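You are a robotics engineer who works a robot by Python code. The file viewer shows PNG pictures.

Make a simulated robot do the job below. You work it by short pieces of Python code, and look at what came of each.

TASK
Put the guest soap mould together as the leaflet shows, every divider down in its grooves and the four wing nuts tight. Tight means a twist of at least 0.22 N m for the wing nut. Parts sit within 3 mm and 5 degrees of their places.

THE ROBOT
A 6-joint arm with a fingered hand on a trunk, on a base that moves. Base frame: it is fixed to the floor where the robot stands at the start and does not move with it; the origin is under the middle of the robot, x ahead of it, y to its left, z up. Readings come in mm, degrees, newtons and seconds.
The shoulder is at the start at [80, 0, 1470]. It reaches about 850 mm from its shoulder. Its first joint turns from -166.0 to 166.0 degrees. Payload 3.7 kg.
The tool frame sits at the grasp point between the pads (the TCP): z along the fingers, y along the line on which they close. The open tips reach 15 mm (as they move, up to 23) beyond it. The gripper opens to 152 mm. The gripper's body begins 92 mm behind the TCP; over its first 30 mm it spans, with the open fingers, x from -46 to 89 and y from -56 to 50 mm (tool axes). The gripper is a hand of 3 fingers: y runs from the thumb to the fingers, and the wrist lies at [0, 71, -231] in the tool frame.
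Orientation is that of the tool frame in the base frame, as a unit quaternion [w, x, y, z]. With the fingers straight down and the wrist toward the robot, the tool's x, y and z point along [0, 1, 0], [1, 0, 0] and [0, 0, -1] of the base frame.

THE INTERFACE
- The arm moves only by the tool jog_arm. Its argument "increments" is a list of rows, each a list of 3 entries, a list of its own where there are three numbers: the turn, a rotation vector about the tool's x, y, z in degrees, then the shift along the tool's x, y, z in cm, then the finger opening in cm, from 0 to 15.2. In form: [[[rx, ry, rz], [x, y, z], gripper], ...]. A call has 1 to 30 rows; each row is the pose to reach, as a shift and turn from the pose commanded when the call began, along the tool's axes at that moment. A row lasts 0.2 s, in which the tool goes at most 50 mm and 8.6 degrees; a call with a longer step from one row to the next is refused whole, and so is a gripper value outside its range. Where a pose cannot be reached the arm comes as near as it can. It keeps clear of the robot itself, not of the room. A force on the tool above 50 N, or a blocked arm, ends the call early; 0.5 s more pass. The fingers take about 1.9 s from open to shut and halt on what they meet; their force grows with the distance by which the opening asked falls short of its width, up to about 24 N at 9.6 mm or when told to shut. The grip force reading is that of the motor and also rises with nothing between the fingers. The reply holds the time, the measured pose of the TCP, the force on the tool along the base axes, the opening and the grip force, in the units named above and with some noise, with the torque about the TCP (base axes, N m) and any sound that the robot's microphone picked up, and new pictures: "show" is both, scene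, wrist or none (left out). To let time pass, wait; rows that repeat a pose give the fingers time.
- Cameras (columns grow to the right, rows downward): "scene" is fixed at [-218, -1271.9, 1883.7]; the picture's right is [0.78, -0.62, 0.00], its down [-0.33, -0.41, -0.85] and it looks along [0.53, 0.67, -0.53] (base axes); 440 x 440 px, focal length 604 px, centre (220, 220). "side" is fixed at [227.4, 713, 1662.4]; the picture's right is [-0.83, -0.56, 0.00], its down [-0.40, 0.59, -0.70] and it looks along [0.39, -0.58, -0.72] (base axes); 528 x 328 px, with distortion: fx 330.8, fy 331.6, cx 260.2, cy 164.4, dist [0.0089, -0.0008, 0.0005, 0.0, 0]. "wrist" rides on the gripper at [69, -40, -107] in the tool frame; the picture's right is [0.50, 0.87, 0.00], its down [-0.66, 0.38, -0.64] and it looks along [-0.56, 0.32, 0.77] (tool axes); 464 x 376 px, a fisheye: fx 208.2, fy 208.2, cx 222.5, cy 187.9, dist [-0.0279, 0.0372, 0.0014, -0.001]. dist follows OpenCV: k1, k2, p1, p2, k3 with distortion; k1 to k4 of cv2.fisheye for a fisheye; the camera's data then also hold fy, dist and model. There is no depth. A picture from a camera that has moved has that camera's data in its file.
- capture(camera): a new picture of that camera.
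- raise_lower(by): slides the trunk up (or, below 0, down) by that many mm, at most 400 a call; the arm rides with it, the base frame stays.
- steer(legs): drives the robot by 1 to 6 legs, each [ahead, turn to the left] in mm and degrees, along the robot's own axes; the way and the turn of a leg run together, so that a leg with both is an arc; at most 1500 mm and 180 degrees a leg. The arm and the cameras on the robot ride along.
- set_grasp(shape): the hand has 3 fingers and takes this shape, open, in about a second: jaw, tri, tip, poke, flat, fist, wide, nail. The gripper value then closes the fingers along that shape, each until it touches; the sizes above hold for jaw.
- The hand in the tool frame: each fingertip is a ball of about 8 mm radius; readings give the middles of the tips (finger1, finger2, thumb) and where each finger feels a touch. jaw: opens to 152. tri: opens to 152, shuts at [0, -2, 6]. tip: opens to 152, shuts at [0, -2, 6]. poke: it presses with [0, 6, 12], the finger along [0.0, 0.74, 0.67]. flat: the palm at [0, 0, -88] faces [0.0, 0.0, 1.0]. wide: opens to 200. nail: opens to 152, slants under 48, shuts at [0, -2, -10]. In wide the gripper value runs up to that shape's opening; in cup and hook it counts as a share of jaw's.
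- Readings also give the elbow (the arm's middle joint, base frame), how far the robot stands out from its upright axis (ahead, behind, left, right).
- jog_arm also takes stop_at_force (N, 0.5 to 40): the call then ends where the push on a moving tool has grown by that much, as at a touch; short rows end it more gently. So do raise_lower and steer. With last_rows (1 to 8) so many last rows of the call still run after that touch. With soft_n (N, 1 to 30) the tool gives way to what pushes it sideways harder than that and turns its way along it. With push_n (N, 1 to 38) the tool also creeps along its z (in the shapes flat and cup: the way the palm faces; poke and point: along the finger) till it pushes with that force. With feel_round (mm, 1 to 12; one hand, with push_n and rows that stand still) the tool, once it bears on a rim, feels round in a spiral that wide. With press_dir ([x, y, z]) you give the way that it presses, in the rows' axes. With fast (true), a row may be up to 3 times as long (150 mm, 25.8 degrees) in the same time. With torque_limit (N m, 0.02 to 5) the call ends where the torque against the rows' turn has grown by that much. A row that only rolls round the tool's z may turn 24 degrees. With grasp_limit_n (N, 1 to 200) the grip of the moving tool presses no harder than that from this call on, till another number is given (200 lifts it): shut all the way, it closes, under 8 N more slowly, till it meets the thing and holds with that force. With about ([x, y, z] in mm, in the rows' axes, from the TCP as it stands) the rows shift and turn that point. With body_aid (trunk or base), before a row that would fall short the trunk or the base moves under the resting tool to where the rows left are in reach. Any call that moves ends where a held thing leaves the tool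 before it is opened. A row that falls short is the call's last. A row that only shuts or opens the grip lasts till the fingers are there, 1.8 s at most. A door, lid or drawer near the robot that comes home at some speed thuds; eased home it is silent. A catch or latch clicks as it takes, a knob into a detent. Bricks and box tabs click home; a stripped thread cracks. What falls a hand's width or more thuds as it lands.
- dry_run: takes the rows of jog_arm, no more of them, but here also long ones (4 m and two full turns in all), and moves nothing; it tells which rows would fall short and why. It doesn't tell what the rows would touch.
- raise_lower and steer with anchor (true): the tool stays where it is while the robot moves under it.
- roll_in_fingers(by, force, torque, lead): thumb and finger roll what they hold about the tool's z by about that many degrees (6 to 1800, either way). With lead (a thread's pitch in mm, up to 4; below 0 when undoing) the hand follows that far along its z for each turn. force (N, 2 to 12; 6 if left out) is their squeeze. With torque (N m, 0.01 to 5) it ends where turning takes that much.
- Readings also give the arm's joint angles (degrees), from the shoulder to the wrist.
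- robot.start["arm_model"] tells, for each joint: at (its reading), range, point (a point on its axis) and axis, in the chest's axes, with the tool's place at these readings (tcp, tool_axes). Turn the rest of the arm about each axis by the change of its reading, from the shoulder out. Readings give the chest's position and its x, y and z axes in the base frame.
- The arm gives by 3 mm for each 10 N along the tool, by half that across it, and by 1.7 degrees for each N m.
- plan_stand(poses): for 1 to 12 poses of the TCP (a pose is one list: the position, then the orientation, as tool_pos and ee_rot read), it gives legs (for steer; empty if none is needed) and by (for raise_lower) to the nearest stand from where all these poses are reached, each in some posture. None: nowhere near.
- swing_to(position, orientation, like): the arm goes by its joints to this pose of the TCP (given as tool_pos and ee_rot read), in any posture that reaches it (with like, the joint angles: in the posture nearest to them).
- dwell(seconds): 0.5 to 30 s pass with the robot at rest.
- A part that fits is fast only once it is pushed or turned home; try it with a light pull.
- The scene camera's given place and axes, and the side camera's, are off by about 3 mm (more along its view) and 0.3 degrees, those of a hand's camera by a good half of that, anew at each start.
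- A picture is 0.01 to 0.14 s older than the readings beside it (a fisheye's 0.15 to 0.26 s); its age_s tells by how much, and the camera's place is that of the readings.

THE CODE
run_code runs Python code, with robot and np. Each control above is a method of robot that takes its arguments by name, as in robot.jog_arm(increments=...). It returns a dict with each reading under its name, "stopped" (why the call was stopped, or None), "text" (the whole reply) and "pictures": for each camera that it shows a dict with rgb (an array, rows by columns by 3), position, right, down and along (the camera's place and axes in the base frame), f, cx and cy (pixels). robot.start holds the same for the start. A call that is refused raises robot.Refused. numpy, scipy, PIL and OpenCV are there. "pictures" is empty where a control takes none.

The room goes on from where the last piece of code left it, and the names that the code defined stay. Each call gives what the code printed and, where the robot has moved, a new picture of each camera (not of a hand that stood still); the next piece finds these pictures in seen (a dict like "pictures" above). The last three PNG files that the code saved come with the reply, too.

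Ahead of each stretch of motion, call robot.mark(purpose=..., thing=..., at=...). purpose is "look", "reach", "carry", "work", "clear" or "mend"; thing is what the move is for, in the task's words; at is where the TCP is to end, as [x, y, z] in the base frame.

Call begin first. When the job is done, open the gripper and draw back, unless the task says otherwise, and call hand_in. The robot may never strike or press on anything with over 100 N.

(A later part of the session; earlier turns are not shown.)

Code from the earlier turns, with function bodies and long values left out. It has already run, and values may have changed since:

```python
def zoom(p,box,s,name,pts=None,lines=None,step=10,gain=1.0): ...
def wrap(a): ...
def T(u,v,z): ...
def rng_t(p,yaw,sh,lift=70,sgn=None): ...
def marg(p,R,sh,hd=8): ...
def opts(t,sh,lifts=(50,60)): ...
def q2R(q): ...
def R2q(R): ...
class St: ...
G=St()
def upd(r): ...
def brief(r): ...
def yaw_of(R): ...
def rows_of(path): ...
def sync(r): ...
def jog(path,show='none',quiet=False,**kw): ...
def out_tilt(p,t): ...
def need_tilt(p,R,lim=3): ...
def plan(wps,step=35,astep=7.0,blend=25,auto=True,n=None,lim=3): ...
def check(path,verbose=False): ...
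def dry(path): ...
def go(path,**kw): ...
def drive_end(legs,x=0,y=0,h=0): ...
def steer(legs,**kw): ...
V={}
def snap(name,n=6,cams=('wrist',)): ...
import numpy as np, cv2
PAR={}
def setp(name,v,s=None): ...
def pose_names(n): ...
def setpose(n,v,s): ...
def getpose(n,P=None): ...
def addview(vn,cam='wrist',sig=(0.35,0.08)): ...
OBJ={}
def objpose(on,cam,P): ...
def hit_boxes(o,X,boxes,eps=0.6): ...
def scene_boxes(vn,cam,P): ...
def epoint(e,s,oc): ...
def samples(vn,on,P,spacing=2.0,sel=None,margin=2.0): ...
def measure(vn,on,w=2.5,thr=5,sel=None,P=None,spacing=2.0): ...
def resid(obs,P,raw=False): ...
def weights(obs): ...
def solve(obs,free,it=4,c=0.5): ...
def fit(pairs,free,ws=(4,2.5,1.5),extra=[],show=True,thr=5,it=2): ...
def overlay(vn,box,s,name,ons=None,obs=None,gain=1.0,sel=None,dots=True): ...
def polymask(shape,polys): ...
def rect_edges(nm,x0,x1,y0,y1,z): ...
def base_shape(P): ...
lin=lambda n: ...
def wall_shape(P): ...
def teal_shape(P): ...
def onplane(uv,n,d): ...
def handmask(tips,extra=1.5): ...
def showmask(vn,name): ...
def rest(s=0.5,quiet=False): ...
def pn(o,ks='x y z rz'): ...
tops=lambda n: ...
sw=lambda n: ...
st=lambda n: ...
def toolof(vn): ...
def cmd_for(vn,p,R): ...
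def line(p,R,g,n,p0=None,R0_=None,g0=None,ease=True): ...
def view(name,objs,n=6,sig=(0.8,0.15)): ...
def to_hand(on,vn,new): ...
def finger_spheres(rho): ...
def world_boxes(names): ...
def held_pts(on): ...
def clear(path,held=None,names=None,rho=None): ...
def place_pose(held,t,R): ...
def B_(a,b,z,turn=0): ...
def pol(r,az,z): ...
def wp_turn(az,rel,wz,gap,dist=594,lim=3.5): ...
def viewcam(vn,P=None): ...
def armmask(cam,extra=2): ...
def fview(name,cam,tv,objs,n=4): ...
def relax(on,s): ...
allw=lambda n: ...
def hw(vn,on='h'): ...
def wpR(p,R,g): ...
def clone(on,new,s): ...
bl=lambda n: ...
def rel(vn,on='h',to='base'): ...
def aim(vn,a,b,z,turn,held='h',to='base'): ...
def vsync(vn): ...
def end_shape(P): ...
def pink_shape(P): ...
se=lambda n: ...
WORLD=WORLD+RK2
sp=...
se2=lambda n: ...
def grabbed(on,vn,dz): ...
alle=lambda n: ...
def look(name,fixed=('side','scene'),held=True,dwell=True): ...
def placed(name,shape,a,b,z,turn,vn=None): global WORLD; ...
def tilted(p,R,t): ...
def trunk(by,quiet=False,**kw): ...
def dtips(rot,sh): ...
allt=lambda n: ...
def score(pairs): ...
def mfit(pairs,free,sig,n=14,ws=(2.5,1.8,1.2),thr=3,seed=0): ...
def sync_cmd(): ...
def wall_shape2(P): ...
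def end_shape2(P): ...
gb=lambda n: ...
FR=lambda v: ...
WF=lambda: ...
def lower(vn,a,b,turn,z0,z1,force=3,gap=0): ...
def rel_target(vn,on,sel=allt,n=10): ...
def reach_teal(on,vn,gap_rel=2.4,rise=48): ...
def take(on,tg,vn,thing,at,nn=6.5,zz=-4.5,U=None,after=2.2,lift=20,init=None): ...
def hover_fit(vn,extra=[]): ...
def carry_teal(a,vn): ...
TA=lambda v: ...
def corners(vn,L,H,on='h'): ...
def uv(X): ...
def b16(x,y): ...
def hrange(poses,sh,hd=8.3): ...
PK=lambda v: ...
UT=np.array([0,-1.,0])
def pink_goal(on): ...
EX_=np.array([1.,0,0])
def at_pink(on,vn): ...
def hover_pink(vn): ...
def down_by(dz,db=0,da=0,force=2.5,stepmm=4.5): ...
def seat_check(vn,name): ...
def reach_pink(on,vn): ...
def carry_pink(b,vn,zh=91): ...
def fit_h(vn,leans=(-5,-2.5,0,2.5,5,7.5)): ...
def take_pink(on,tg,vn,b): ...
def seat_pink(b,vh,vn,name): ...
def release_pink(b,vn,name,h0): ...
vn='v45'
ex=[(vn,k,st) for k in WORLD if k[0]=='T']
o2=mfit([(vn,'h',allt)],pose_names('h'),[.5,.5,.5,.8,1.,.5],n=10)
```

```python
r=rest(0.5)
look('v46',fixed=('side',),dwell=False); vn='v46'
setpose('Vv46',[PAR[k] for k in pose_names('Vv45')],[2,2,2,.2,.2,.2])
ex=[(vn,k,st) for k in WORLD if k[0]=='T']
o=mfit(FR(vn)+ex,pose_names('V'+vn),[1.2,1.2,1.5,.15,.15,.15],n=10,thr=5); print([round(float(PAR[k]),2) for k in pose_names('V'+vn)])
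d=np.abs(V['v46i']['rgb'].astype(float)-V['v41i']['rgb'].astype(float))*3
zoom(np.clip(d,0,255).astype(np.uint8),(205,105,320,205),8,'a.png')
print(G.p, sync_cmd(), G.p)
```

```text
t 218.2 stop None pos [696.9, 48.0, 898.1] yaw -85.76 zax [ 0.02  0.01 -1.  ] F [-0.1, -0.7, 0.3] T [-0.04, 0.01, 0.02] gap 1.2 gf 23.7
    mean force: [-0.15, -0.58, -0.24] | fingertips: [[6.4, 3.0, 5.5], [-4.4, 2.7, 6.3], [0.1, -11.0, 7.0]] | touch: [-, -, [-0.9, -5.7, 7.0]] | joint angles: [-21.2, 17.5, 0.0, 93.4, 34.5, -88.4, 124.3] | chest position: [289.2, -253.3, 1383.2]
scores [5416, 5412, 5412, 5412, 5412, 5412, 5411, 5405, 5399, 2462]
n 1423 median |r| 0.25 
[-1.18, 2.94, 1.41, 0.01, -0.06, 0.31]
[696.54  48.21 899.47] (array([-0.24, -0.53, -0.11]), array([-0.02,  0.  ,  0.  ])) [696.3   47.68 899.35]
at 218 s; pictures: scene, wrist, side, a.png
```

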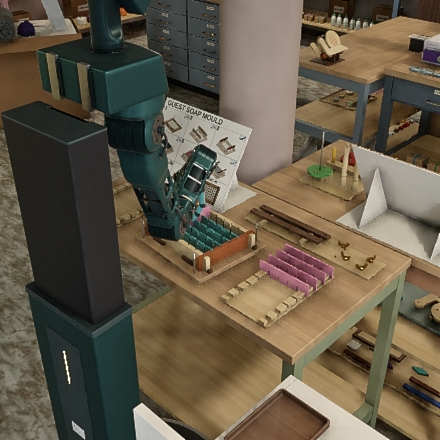

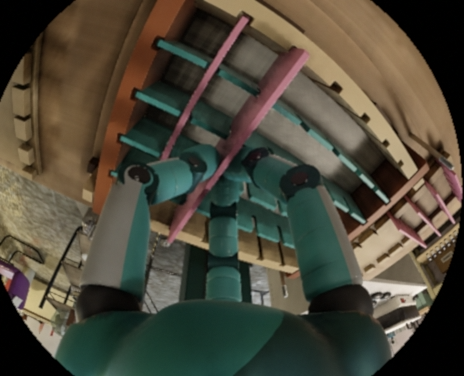

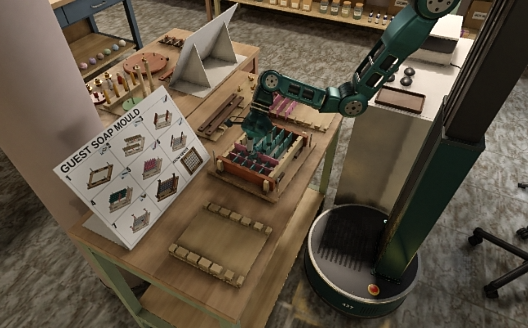

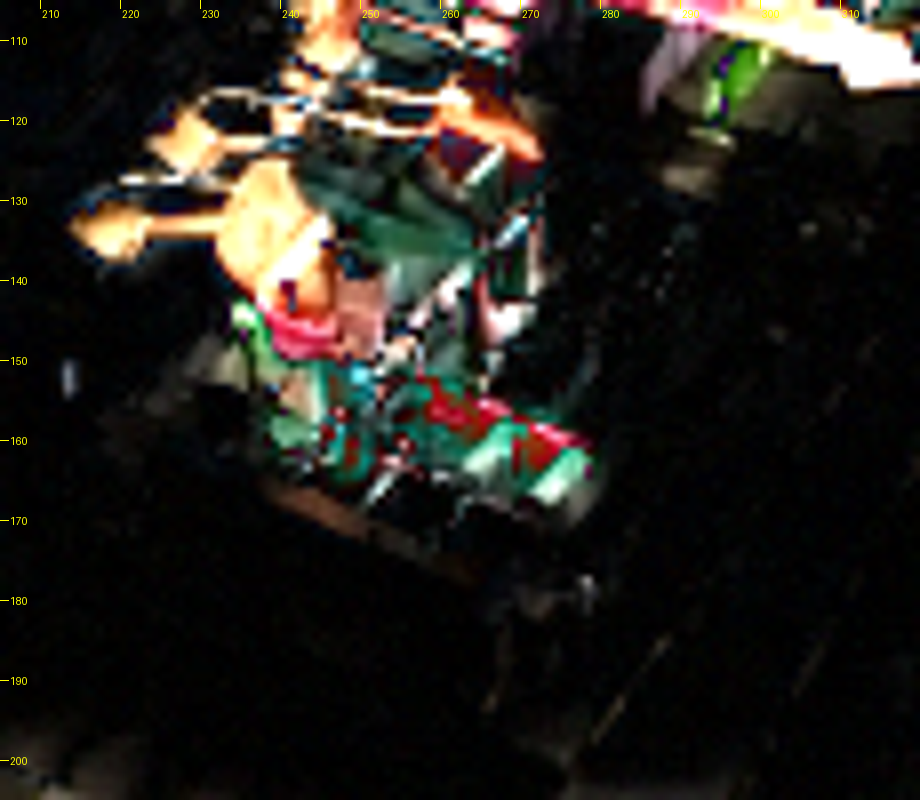

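```python
setpose('h',[0.5,-4,-3.5,-181,-1,-89.6],[3,3,3,4,4,4])
o2=mfit([(vn,'h',allt)],pose_names('h'),[.8,.8,1.5,1.5,1.,.5],n=14)
print(rel(vn)); print(corners(vn,PAR['PL'],40))
overlay(vn,(130,0,360,270),4,'a.png',ons=['h','wF','wN'],gain=1.5,obs=o2)
a=V['v43']['rgb'].copy(); b=V['v46']['rgb'].copy()
im=np.stack([a[...,0],b[...,0],b[...,0]],-1)
zoom(im,(130,0,360,270),4,'b.png',gain=1.5)
```

```text
scores [707, 706, 699, 699, 697, 697, 697, 697, 697, 697, 696, 693, 691, 621]
n 246 median |r| 0.23 h.x=0.28(0.21)  h.y=-4.76(0.16)  h.z=-6.13(0.43)  h.rx=-179.91(0.38)  h.ry=-1.65(0.16)  h.rz=-89.22(0.11)
(array([-0.8 , 52.48, 64.79]), array([-0.71,  1.11, 89.88]))
[[ 86.5  52.3  65.9]
 [-88.1  52.6  63.7]
 [ 87.   51.5  25.9]
 [-87.6  51.9  23.7]]
at 218 s; pictures: a.png, b.png
```

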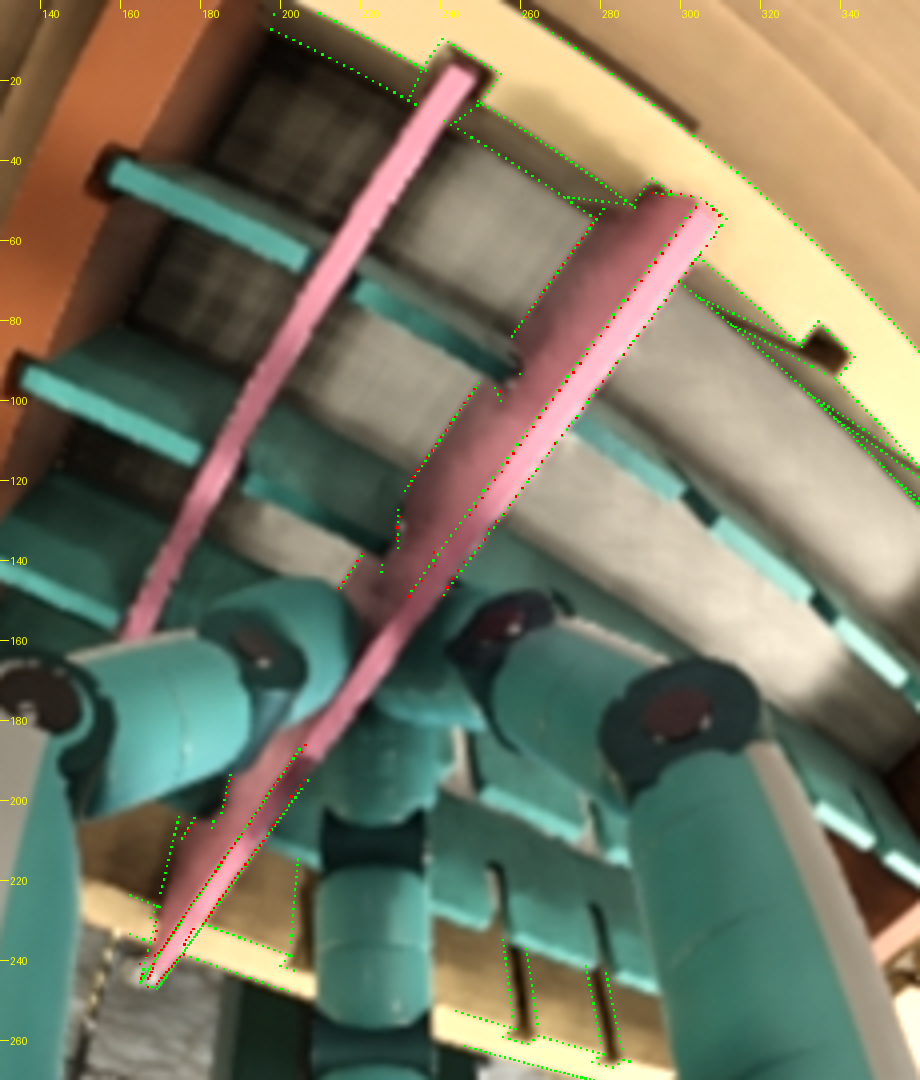

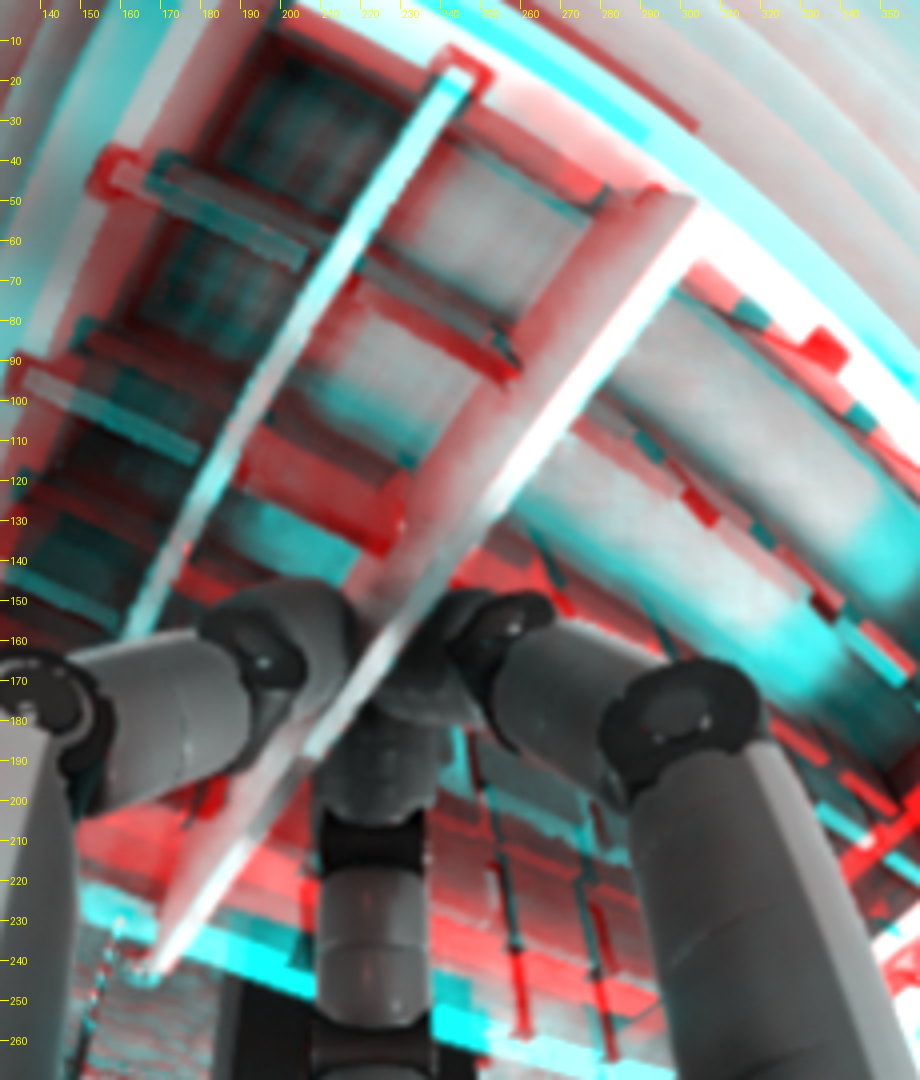

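```python
H0=[1.3,-3.37,-2.1,-179.5,-0.6,-89.4]
for vv in ('v43','v45','v46'):
    setpose('h',H0,[.3,.2,.15,4,1.5,1])
    o2=mfit([(vv,'h',allt)],pose_names('h'),[.2,.2,.1,1.5,1.,.4],n=8)
    print(vv,rel(vv)); print(corners(vv,PAR['PL'],40))
overlay('v46',(130,0,360,270),4,'a.png',ons=['h'],gain=1.5,obs=o2)
```

```text
scores [646, 646, 646, 646, 646, 646, 646, 646]
n 271 median |r| 0.22 h.x=1.37(0.11)  h.y=-3.33(0.07)  h.z=-2.14(0.13)  h.rx=-179.53(0.18)  h.ry=-0.53(0.13)  h.rz=-89.38(0.06)
v43 (array([ 0.17, 51.47, 91.75]), array([-0.32, -0.03, 90.08]))
[[ 87.5  51.6  92.2]
 [-87.1  51.4  91.3]
 [ 87.7  51.6  52.2]
 [-86.9  51.4  51.3]]
scores [686, 686, 686, 686, 686, 686, 686, 686]
n 236 median |r| 0.12 h.x=1.34(0.13)  h.y=-3.40(0.07)  h.z=-2.16(0.14)  h.rx=-179.76(0.24)  h.ry=-0.84(0.13)  h.rz=-88.98(0.08)
v45 (array([ 0.33, 51.23, 64.02]), array([-0.54,  0.3 , 89.63]))
[[ 87.6  50.7  64.9]
 [-87.   51.8  63.2]
 [ 88.   50.5  24.9]
 [-86.6  51.6  23.2]]
scores [707, 707, 698, 697, 697, 697, 697, 697]
n 234 median |r| 0.14 h.x=1.43(0.14)  h.y=-3.40(0.07)  h.z=-2.16(0.14)  h.rx=-179.28(0.26)  h.ry=-0.84(0.13)  h.rz=-88.87(0.08)
v46 (array([ 0.42, 51.18, 60.82]), array([-0.07,  0.3 , 89.55]))
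[[ 87.7  50.5  60.9]
 [-86.9  51.9  60.7]
 [ 87.8  50.3  20.9]
 [-86.8  51.7  20.7]]
at 218 s; pictures: a.png
```

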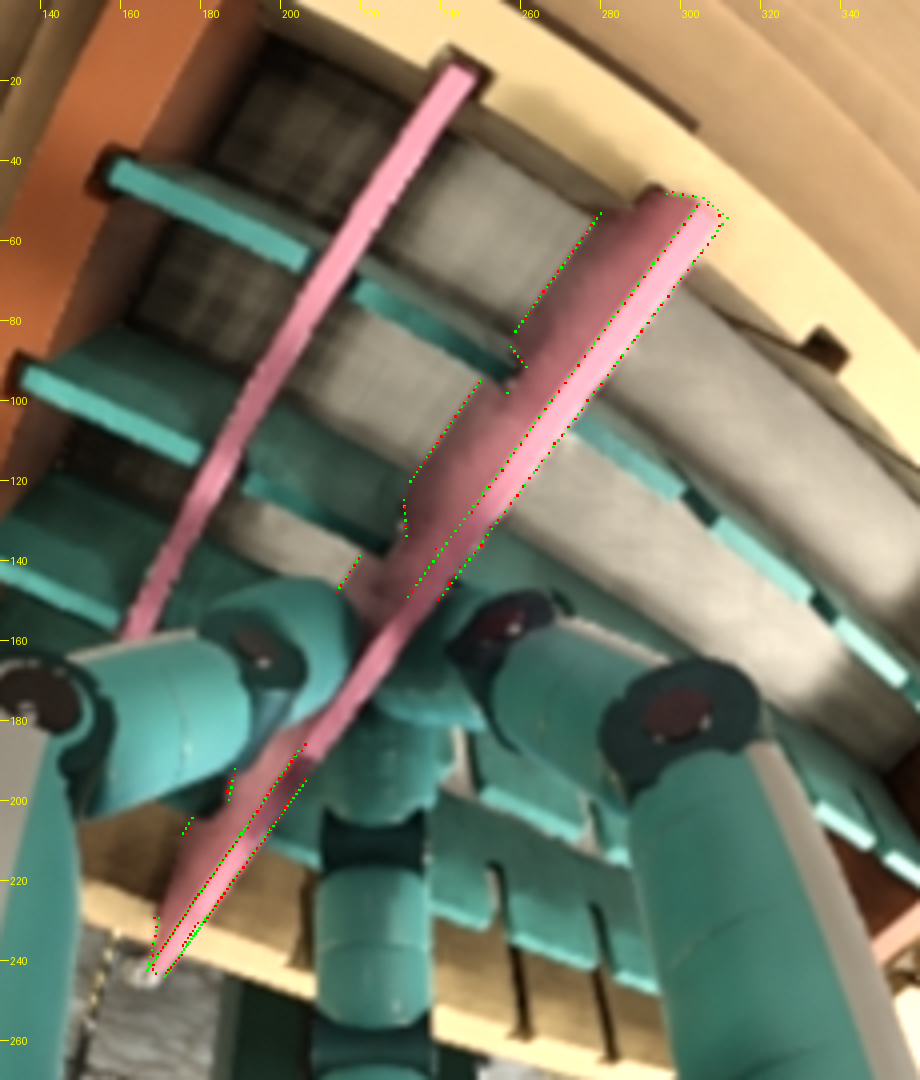

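```python
def let_go(b,vn,name):
    robot.mark(purpose='clear',thing='pink divider',at=list(G.p+[0,0,2]))
    path=[(G.p+[0,0,1],G.R,1.5),(G.p+[0,0,1.5],G.R,1.5)]; clear(path)
    r=jog(path); placed(name,OBJ['p1']['shape'],0.3,b,43.6,90); seat_check(vn,name)
let_go(51,'v47','P2')
```

```text
1:T3/h 1:T3/h
t 219.1 stop None pos [696.5, 47.1, 897.9] yaw -85.76 zax [ 0.02  0.01 -1.  ] F [0.0, -0.1, -0.1] T [0.03, 0.0, 0.02] gap 8.6 gf 0.1
    fingertips: [[9.2, 4.9, 4.6], [-7.4, 5.5, 4.6], [-0.9, -15.5, 6.9]] | joint angles: [-21.2, 17.6, 0.0, 93.5, 34.6, -88.5, 124.3] | joints allow a turn about the tool's z of: [40.0, -50.0] | chest position: [289.2, -253.3, 1383.2]
    cmd-meas [-0.2   0.58  2.95] [0.21 0.14 0.14]
scores [5722, 5641, 5515, 3728]
n 1480 median |r| 0.26
at 220 s; pictures: scene, wrist, side, a.png, b.png
```

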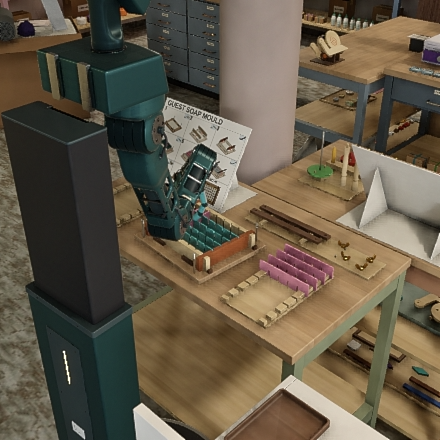

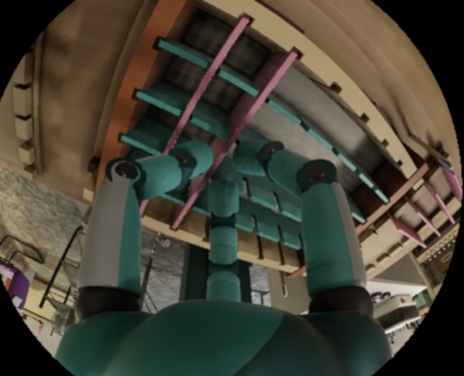

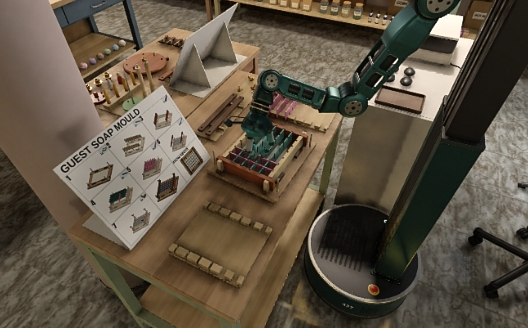

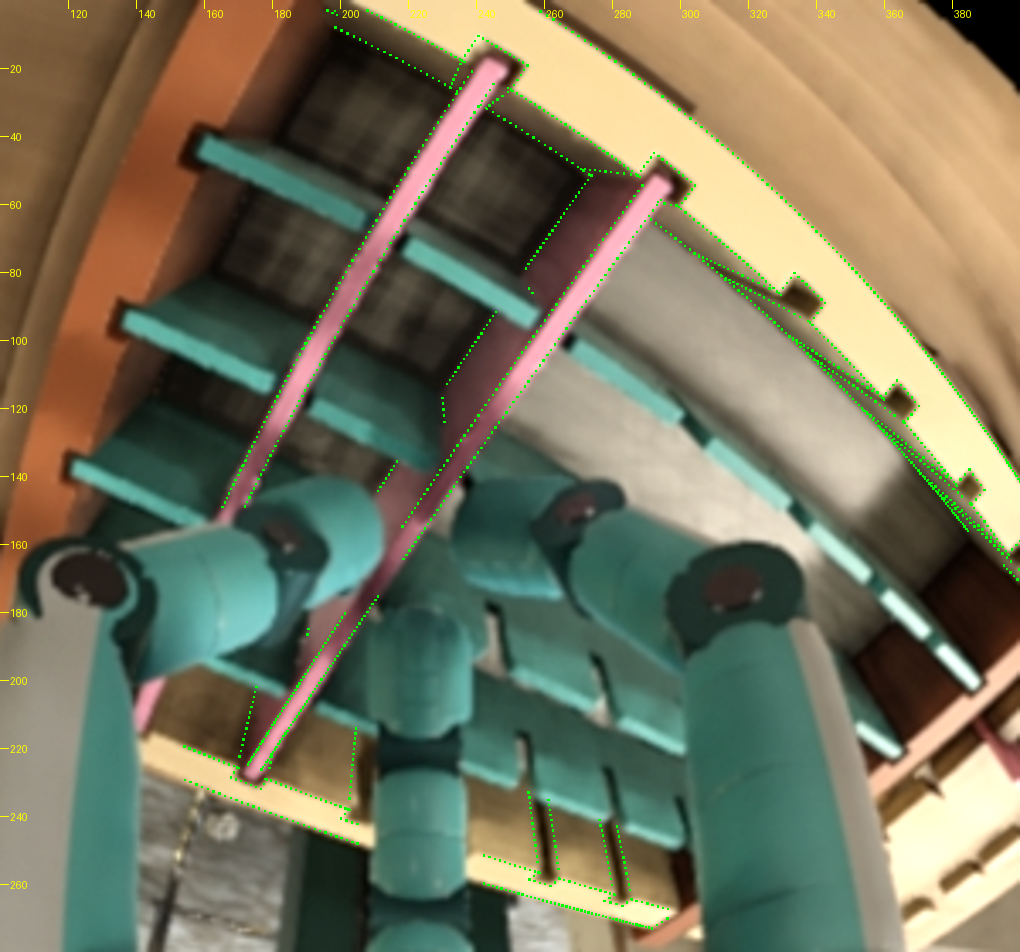

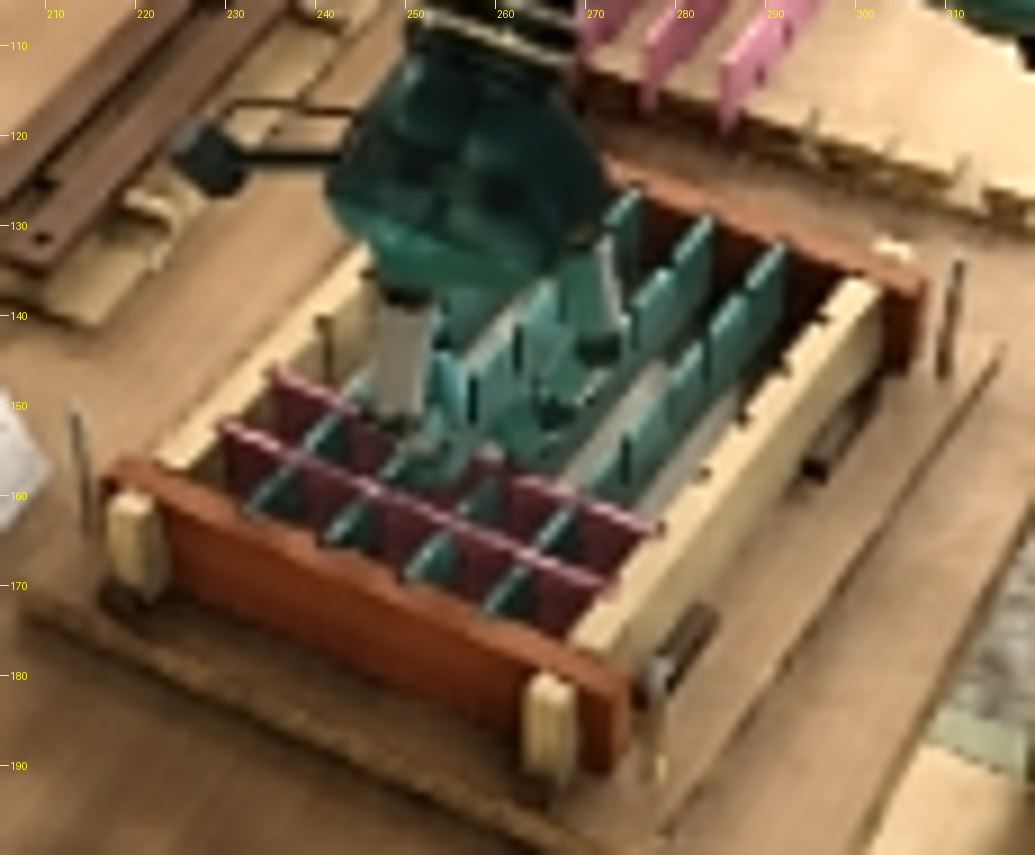

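```python
def tight_h(): relax('h',[.6,.3,.3,3,2,1])
def hover_pink(vn):
    look(vn,fixed=())
    ex=[(vn,k,st) for k in WORLD if k[0]=='T']+[(vn,k,lambda n:n.startswith('top')) for k in WORLD if k[0]=='P']
    o=mfit(FR(vn)+ex,pose_names('V'+vn),[1.2,1.2,1.2,.15,.15,.15],n=6,thr=5)
    tight_h(); o2=mfit([(vn,'h',allt)],pose_names('h'),[.4,.3,.3,.5,1.5,.5],n=8)
    print(rel(vn),[round(float(PAR[k]),2) for k in pose_names('V'+vn)]); print(corners(vn,PAR['PL'],40))
    overlay(vn,(100,0,400,280),3.4,'a.png',ons=[k for k in V[vn]['objs'] if k in('h','wF','wN') or k[0] in 'P'],obs=o2,gain=1.4)
def release_pink(b,vn,name,h0):
    look(vn,fixed=(),dwell=False); relax('h',[.3,.2,.15,4,1.5,1])
    o2=mfit([(vn,'h',allt)],pose_names('h'),[.2,.2,.1,2,1.,.4],n=8)
    h1=np.array([PAR[k] for k in pose_names('h')]); print('moved in hand',(h1-h0).round(2),'F',G.last['wrist_force'])
    overlay(vn,(130,0,360,270),3,'c.png',ons=['h'],gain=1.5,obs=o2)
    assert abs(h1[3]-h0[3])<1.5 and score([(vn,'h',allt)])>550
    let_go(b,vn+'s',name)
tg,Rg=reach_pink('p3','v48')
assert abs(tg@UT-6.5)<3 and abs(tg[0])<3
take_pink('p3',tg,'v48h',17)
carry_pink(17,'v49')
```

```text
7:T3/h 22:T3/h 33:T3/h 38:T3/h 38:T3/h 37:T2/h 34:eR/h 34:eR/h 34:eR/h 40:eR/h 50:p3/h 50:p3/h 49:p3/h 39:p3/h 20:p3/h 4:p3/h 3:p3/h
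rows 17 min margin 10.6
t 224.9 stop None pos [754.1, -315.7, 865.8] yaw -172.38 zax [-0.  0. -1.] F [-0.3, -0.6, 0.1] T [-0.03, 0.0, -0.02] gap 24.1 gf 0.0
    fingertips: [[18.7, 11.1, 5.7], [-17.0, 11.6, 6.5], [-0.3, -21.0, 5.7]] | joint angles: [26.9, 5.7, 0.0, 102.8, 15.4, -71.6, 157.0] | joints allow a turn about the tool's z of: [10.0, -80.0] | chest position: [289.2, -253.4, 1383.2]
    cmd-meas [-0.94  0.3   0.9 ] [-0.15 -0.17 -0.02]
scores [1169, 1169, 1169, 1169, 1150, 1087, 1069, 565, 564, 532]
n 315 median |r| 0.16 g.x=0.16(0.11)  g.y=-6.05(0.09)  g.z=-3.21(0.26)  g.rx=179.92(0.20)  g.ry=0.38(0.14)  g.rz=-89.99(0.06)
part in tool: n 6.05 along 0.16 z -3.21 (array([ 761.47, -315.57,  869.23]), array([ 0.06, -0.27,  7.62])) [179.92   0.38 -89.99]
shift [ 0.16  0.75 -0.91]
t 228.5 stop None pos [755.1, -315.1, 899.6] yaw -172.38 zax [-0. -0. -1.] F [0.4, 0.5, 0.3] T [0.01, -0.01, 0.01] gap 0.0 gf 23.9
    fingertips: [[5.0, 2.5, 6.8], [-5.5, 3.9, 7.3], [-0.5, -5.8, 4.8]] | joint angles: [26.7, 7.3, 0.0, 108.2, 14.8, -78.3, 159.0] | joints allow a turn about the tool's z of: [10.0, -70.0] | chest position: [289.1, -253.4, 1383.2]
    cmd-meas [-0.29 -0.24  0.01] [ 0.01 -0.16 -0.02]
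[(211, -2.6), (206, -3.4), (204, -4.0), (197, -3.5), (178, -1.6), (106, 11.2), (104, 1.9), (99, 2.6), (95, 2.7), (77, 5.4), (76, 3.0), (74, 6.5)]
n 81 median |r| 0.09 h.x=-0.79(0.28)  h.y=-4.85(0.18)  h.z=-6.94(0.46)  h.rx=-181.77(0.39)  h.ry=-2.46(0.21)  h.rz=-90.00(0.10)
Traceback (most recent call last):
  File "code115", line 18, in <module>
    take_pink('p3',tg,'v48h',17)
    ~~~~~~~~~^^^^^^^^^^^^^^^^^^^
  File "code107", line 9, in take_pink
    assert s>600 and abs(PAR['h.x'])<3 and abs(wrap(PAR['h.rx']+180))<4
           ^^^^^^^^^^^^^^^^^^^^^^^^^^^^^^^^^^^^^^^^^^^^^^^^^^^^^^^^^^^^
AssertionError
at 229 s; pictures: scene, wrist, side, a.png, b.png
```

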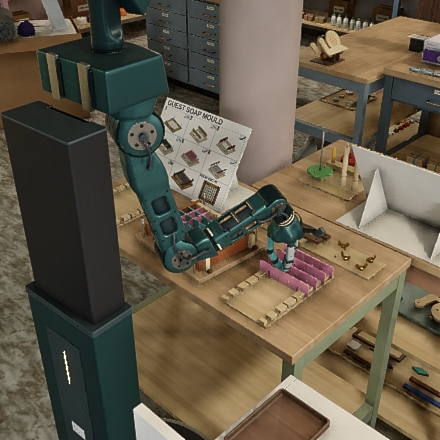

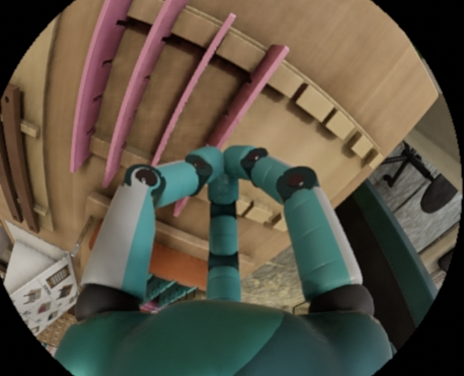

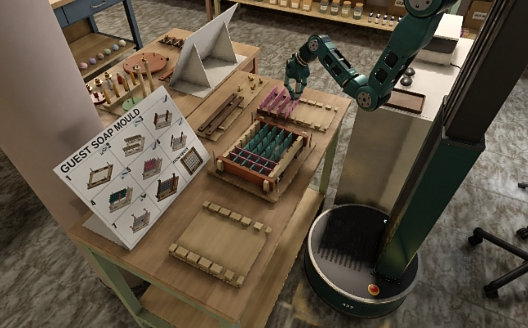

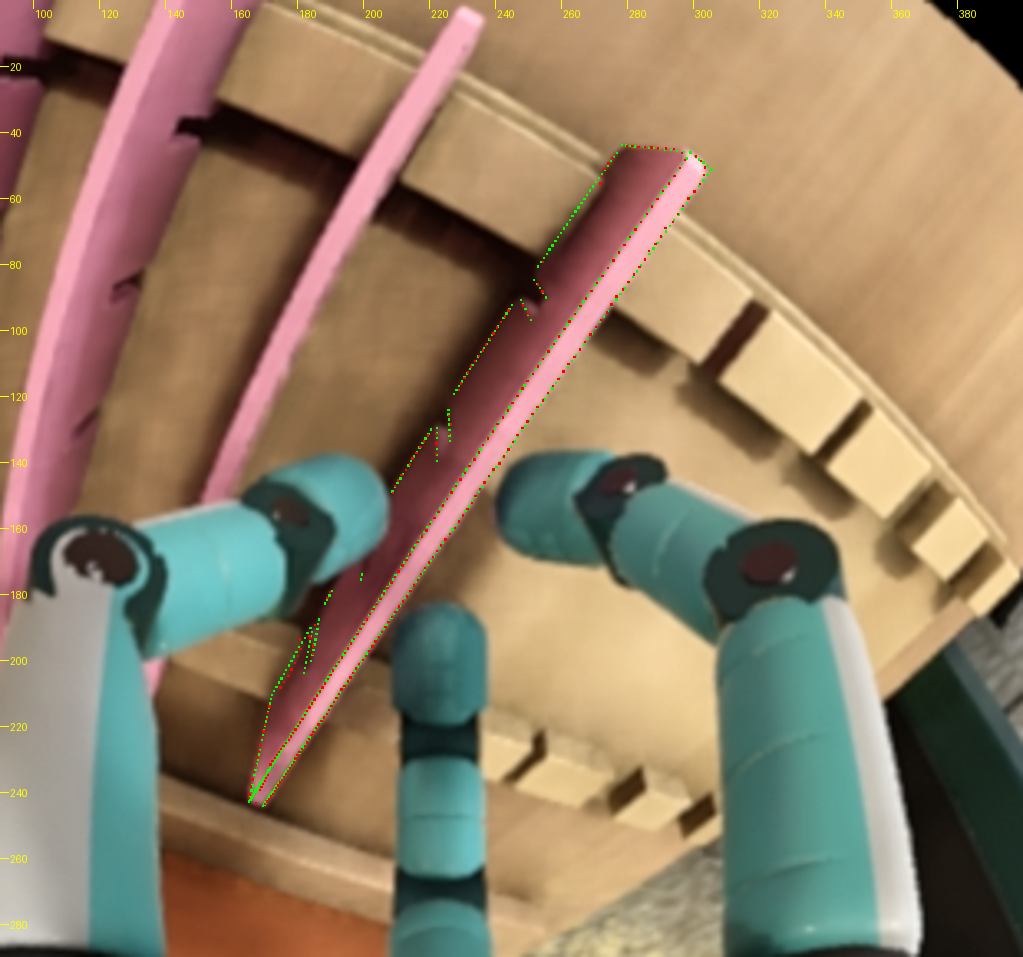

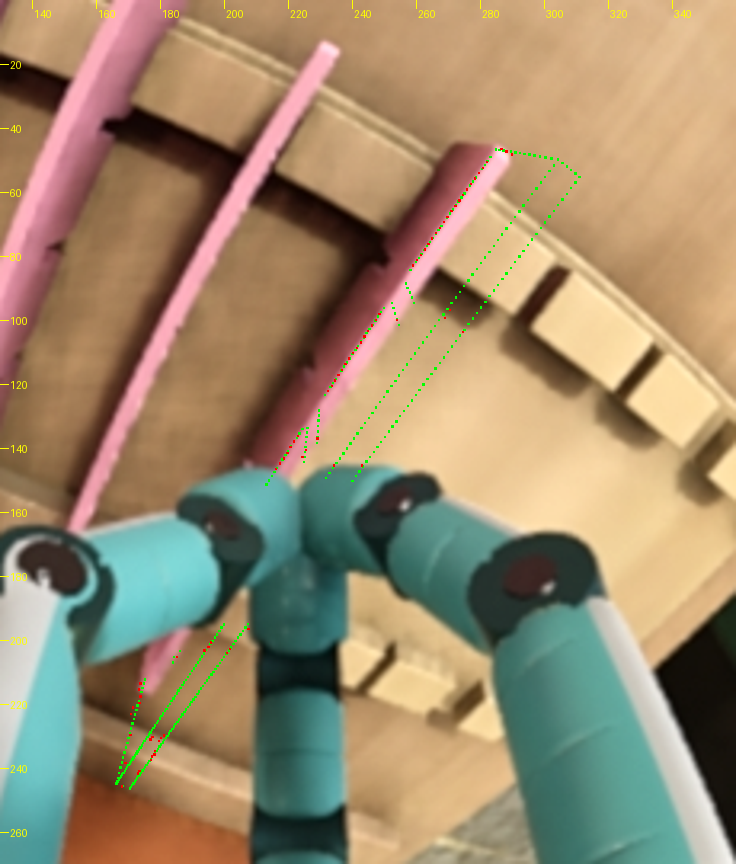

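```python
for r_ in G.log[-3:]: print(r_['text'][:900].replace('\n',' | ')); print()
WORLD.append('p3')
look('v49',fixed=(),held=False)
o=mfit([('v49',k,sp) for k in ('p4','p5','p6')],pose_names('Vv49'),[1.,1.,1.,.1,.1,.1],n=5,thr=5)
relax('p3',[2,2,.5,.3,3,.5]); o=mfit([('v49','p3',allt)],pose_names('p3'),[1,1,.3,.2,2,.3],n=10)
overlay('v49',(60,0,360,270),3.4,'a.png',ons=['p3','p4','p5','p6'],gain=1.3,obs=o)
```

```text
time_s: 225.4 | tool_pos: [754.0, -315.7, 865.9] | ee_rot: [0.001, 0.753, -0.659, -0.001] | wrist_force: [-0.3, -0.1, 0.5] | mean force: [0.07, 0.26, -0.66] | ft_torque: [-0.02, 0.03, 0.01] | finger_gap: 24.1 | grip_force: 0.1 | shape: jaw | fingertips: [[18.7, 11.1, 5.7], [-17.0, 11.6, 6.5], [-0.3, -21.0, 5.7]] | joint angles: [26.9, 5.7, 0.0, 102.9, 15.4, -71.6, 157.0] | elbow: [432.9, -256.5, 1045.2] | trunk travel left (down, up): [-743.0, 97.0] | robot x, y, heading: [288.9, -251.7, 11.6] | stands out: [509.0, 268.0, 304.0, 304.0] | chest position: [289.2, -253.4, 1383.2] | chest axes: [[0.9802, 0.198, 0.0], [-0.198, 0.9802, 0.0], [0.0, 0.0, 1.0]]

time_s: 226.8 | tool_pos: [754.2, -316.0, 866.1] | ee_rot: [0.001, 0.753, -0.659, -0.001] | wrist_force: [-0.3, 0.0, 0.1] | ft_torque: [-0.02, -0.02, -0.02] | finger_gap: 13.5 | grip_force: 0.0 | shape: jaw | fingertips: [[8.6, 4.9, 2.7], [-3.6, 2.1, 4.0], [-0.3, -13.9, 4.8]] | touch: [-, [-0.1, -0.5, 3.9], [0.0, -8.2, 4.0]] | joint angles: [26.8, 5.9, 0.0, 102.8, 15.3, -71.7, 157.1] | elbow: [436.4, -254.7, 1048.8] | joints allow a turn about the tool's z of: [10.0, -80.0] | trunk travel left (down, up): [-743.0, 97.0] | robot x, y, heading: [288.9, -251.7, 11.6] | stands out: [508.0, 268.0, 304.0, 304.0] | chest position: [289.1, -253.4, 1383.2] | chest axes: [[0.9802, 0.198, 0.0], [-0.198, 0.9802, 0.0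], [0.0, 0.0, 1.0]]

time_s: 228.5 | tool_pos: [755.1, -315.1, 899.6] | ee_rot: [0.001, 0.753, -0.659, -0.001] | wrist_force: [0.4, 0.5, 0.3] | ft_torque: [0.01, -0.01, 0.01] | finger_gap: 0.0 | grip_force: 23.9 | shape: jaw | fingertips: [[5.0, 2.5, 6.8], [-5.5, 3.9, 7.3], [-0.5, -5.8, 4.8]] | joint angles: [26.7, 7.3, 0.0, 108.2, 14.8, -78.3, 159.0] | elbow: [441.9, -257.9, 1049.0] | joints allow a turn about the tool's z of: [10.0, -70.0] | trunk travel left (down, up): [-743.0, 97.0] | robot x, y, heading: [288.9, -251.7, 11.6] | stands out: [501.0, 268.0, 304.0, 304.0] | chest position: [289.1, -253.4, 1383.2] | chest axes: [[0.9802, 0.198, 0.0], [-0.198, 0.9802, 0.0001], [0.0, -0.0001, 1.0]]

scores [2180, 2180, 2180, 2180, 2180]
n 611 median |r| 0.12 
scores [539, 539, 539, 539, 539, 539, 539, 406, 354, 323]
n 173 median |r| 0.12 p3.x=759.02(0.10)  p3.y=-315.19(0.13)  p3.z=868.97(0.29)  p3.rx=-0.01(0.23)  p3.ry=0.09(0.15)  p3.rz=7.33(0.08)
at 229 s; pictures: scene, wrist, side, a.png
```

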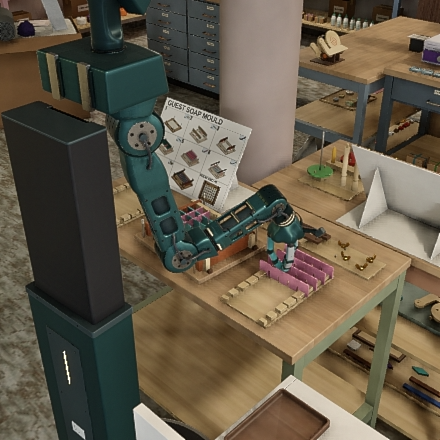

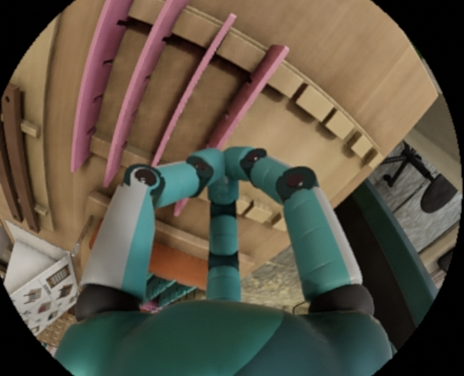

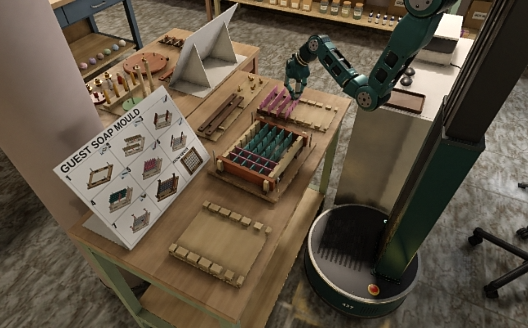

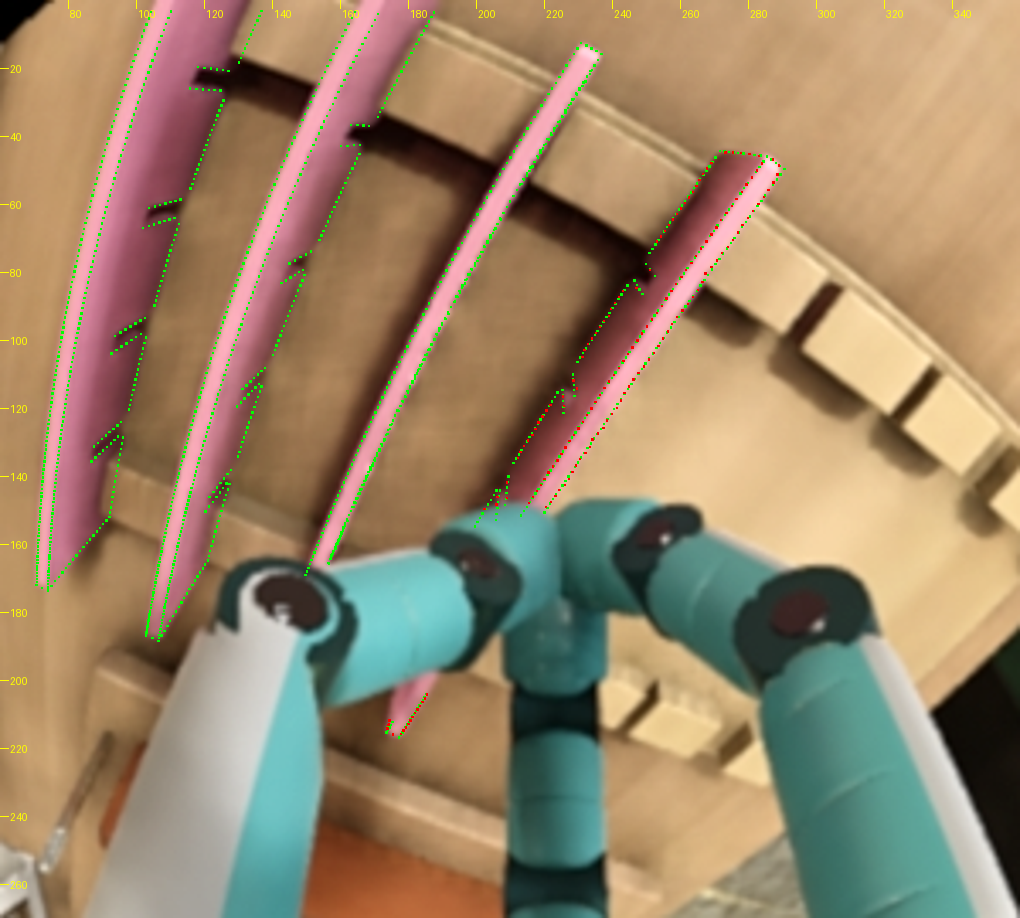

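```python
def take_pink(on,tg,vn,b):
    U=UT; d=(tg@U-6.8)*U+(tg@EX_)*EX_+np.array([0,0,tg[2]+2.8]); print('shift',d.round(2)); assert np.linalg.norm(d)<6
    pa=G.p+G.R@d; pb=pa+G.R@U*2.4
    r=jog([(pa,G.R,G.gap-0.5),(pa,G.R,0),(pb,G.R,0),(pb,G.R,0)])
    for k in range(3):
        if G.last['grip_force']>20: break
        rest(0.5)
    assert G.last['grip_force']>20 and G.last['fingertips'][2][1]<-9
    robot.mark(purpose='carry',thing='pink divider',at=list(B_(0,b,57)[0]))
    r=jog(line(G.p+[0,0,32],G.R,0,3),stop_at_force=6); assert not r['stopped']
    WORLD.remove(on); look(vn,fixed=(),dwell=False)
    OBJ['h']=dict(shape=OBJ[on]['shape'],frame='tool'); s=fit_h(vn)
    assert s>600 and abs(PAR['h.x'])<3 and abs(wrap(PAR['h.rx']+180))<4
tp=pink_goal('p3')+[0.5,-0.5,0]; robot.mark(purpose='mend',thing='third pink divider',at=list(tp))
path=[(np.r_[tp[:2],G.p[2]-5],G.R,1.4),(np.r_[tp[:2],G.p[2]-10],G.R,2.6),(np.r_[tp[:2],G.p[2]-15],G.R,2.6),(tp+[0,0,8],G.R,2.6),(tp,G.R,2.6)]
clear(path)
r=jog(path,stop_at_force=4); assert not r['stopped']
tg,Rg=at_pink('p3','v50')
assert abs(tg@UT-6.5)<3 and abs(tg[0])<3
take_pink('p3',tg,'v50h',17)
```

```text
12:p3/h 11:p3/h 7:p3/h 4:p3/h 4:p4/h
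t 230.8 stop None pos [753.4, -316.8, 866.2] yaw -172.38 zax [-0.  0. -1.] F [0.5, -0.4, 0.2] T [0.02, 0.02, 0.0] gap 26.0 gf 0.0
    fingertips: [[18.2, 11.6, 5.6], [-17.2, 11.0, 6.8], [0.3, -20.9, 5.8]] | joint angles: [27.0, 5.8, 0.0, 102.7, 15.5, -71.6, 156.9] | joints allow a turn about the tool's z of: [10.0, -80.0] | chest position: [289.2, -253.4, 1383.2]
    cmd-meas [-0.33  0.25  0.27] [-0.15 -0.17 -0.02]
scores [1183, 1182, 1180, 1180, 1082, 1082, 1056, 485, 313, 308]
n 319 median |r| 0.17 g.x=0.18(0.11)  g.y=-5.16(0.10)  g.z=-3.30(0.25)  g.rx=180.05(0.20)  g.ry=0.49(0.14)  g.rz=-89.64(0.06)
part in tool: n 5.16 along 0.18 z -3.30 (array([ 760.43, -317.17,  868.91]), array([ 0.17, -0.39,  7.32])) [-179.95    0.49  -89.64]
shift [ 0.18  1.64 -0.5 ]
t 233.3 stop None pos [754.5, -316.9, 866.6] yaw -172.38 zax [-0. -0. -1.] F [-0.6, -0.8, 0.4] T [0.03, -0.01, -0.03] gap 4.8 gf 23.8
    fingertips: [[5.7, 3.3, 5.3], [-5.3, 3.2, 6.5], [-0.1, -10.7, 6.2]] | touch: [-, -, [0.0, -6.1, 4.9]] | joint angles: [27.0, 5.9, 0.0, 102.6, 15.5, -71.7, 156.8] | joints allow a turn about the tool's z of: [10.0, -80.0] | chest position: [289.2, -253.4, 1383.2]
    cmd-meas [-0.65  0.27  0.36] [ 0.01 -0.16 -0.02]
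t 235.0 stop None pos [755.5, -316.1, 898.5] yaw -172.38 zax [-0. -0. -1.] F [-0.3, 0.9, 0.4] T [0.03, 0.0, 0.01] gap 4.8 gf 23.8
    fingertips: [[4.9, 2.7, 5.8], [-5.3, 3.2, 6.5], [-0.1, -10.7, 6.2]] | touch: [-, -, [0.3, -6.5, 5.3]] | joint angles: [27.0, 7.4, 0.0, 108.1, 14.9, -78.3, 158.8] | joints allow a turn about the tool's z of: [10.0, -70.0] | chest position: [289.2, -253.4, 1383.2]
    cmd-meas [-1.65 -0.53  0.46] [ 0.01 -0.16 -0.02]
[(639, 2.6), (639, 2.6), (639, 2.6), (639, 2.5), (639, 2.6), (639, 2.6), (639, 2.6), (639, 2.6), (493, 4.0), (493, 4.0), (418, -3.1), (191, -6.6)]
n 253 median |r| 0.15 h.x=-0.09(0.12)  h.y=-2.98(0.11)  h.z=-2.77(0.26)  h.rx=-180.15(0.23)  h.ry=2.56(0.14)  h.rz=-89.35(0.08)
at 235 s; pictures: scene, wrist, side, a.png, b.png
```

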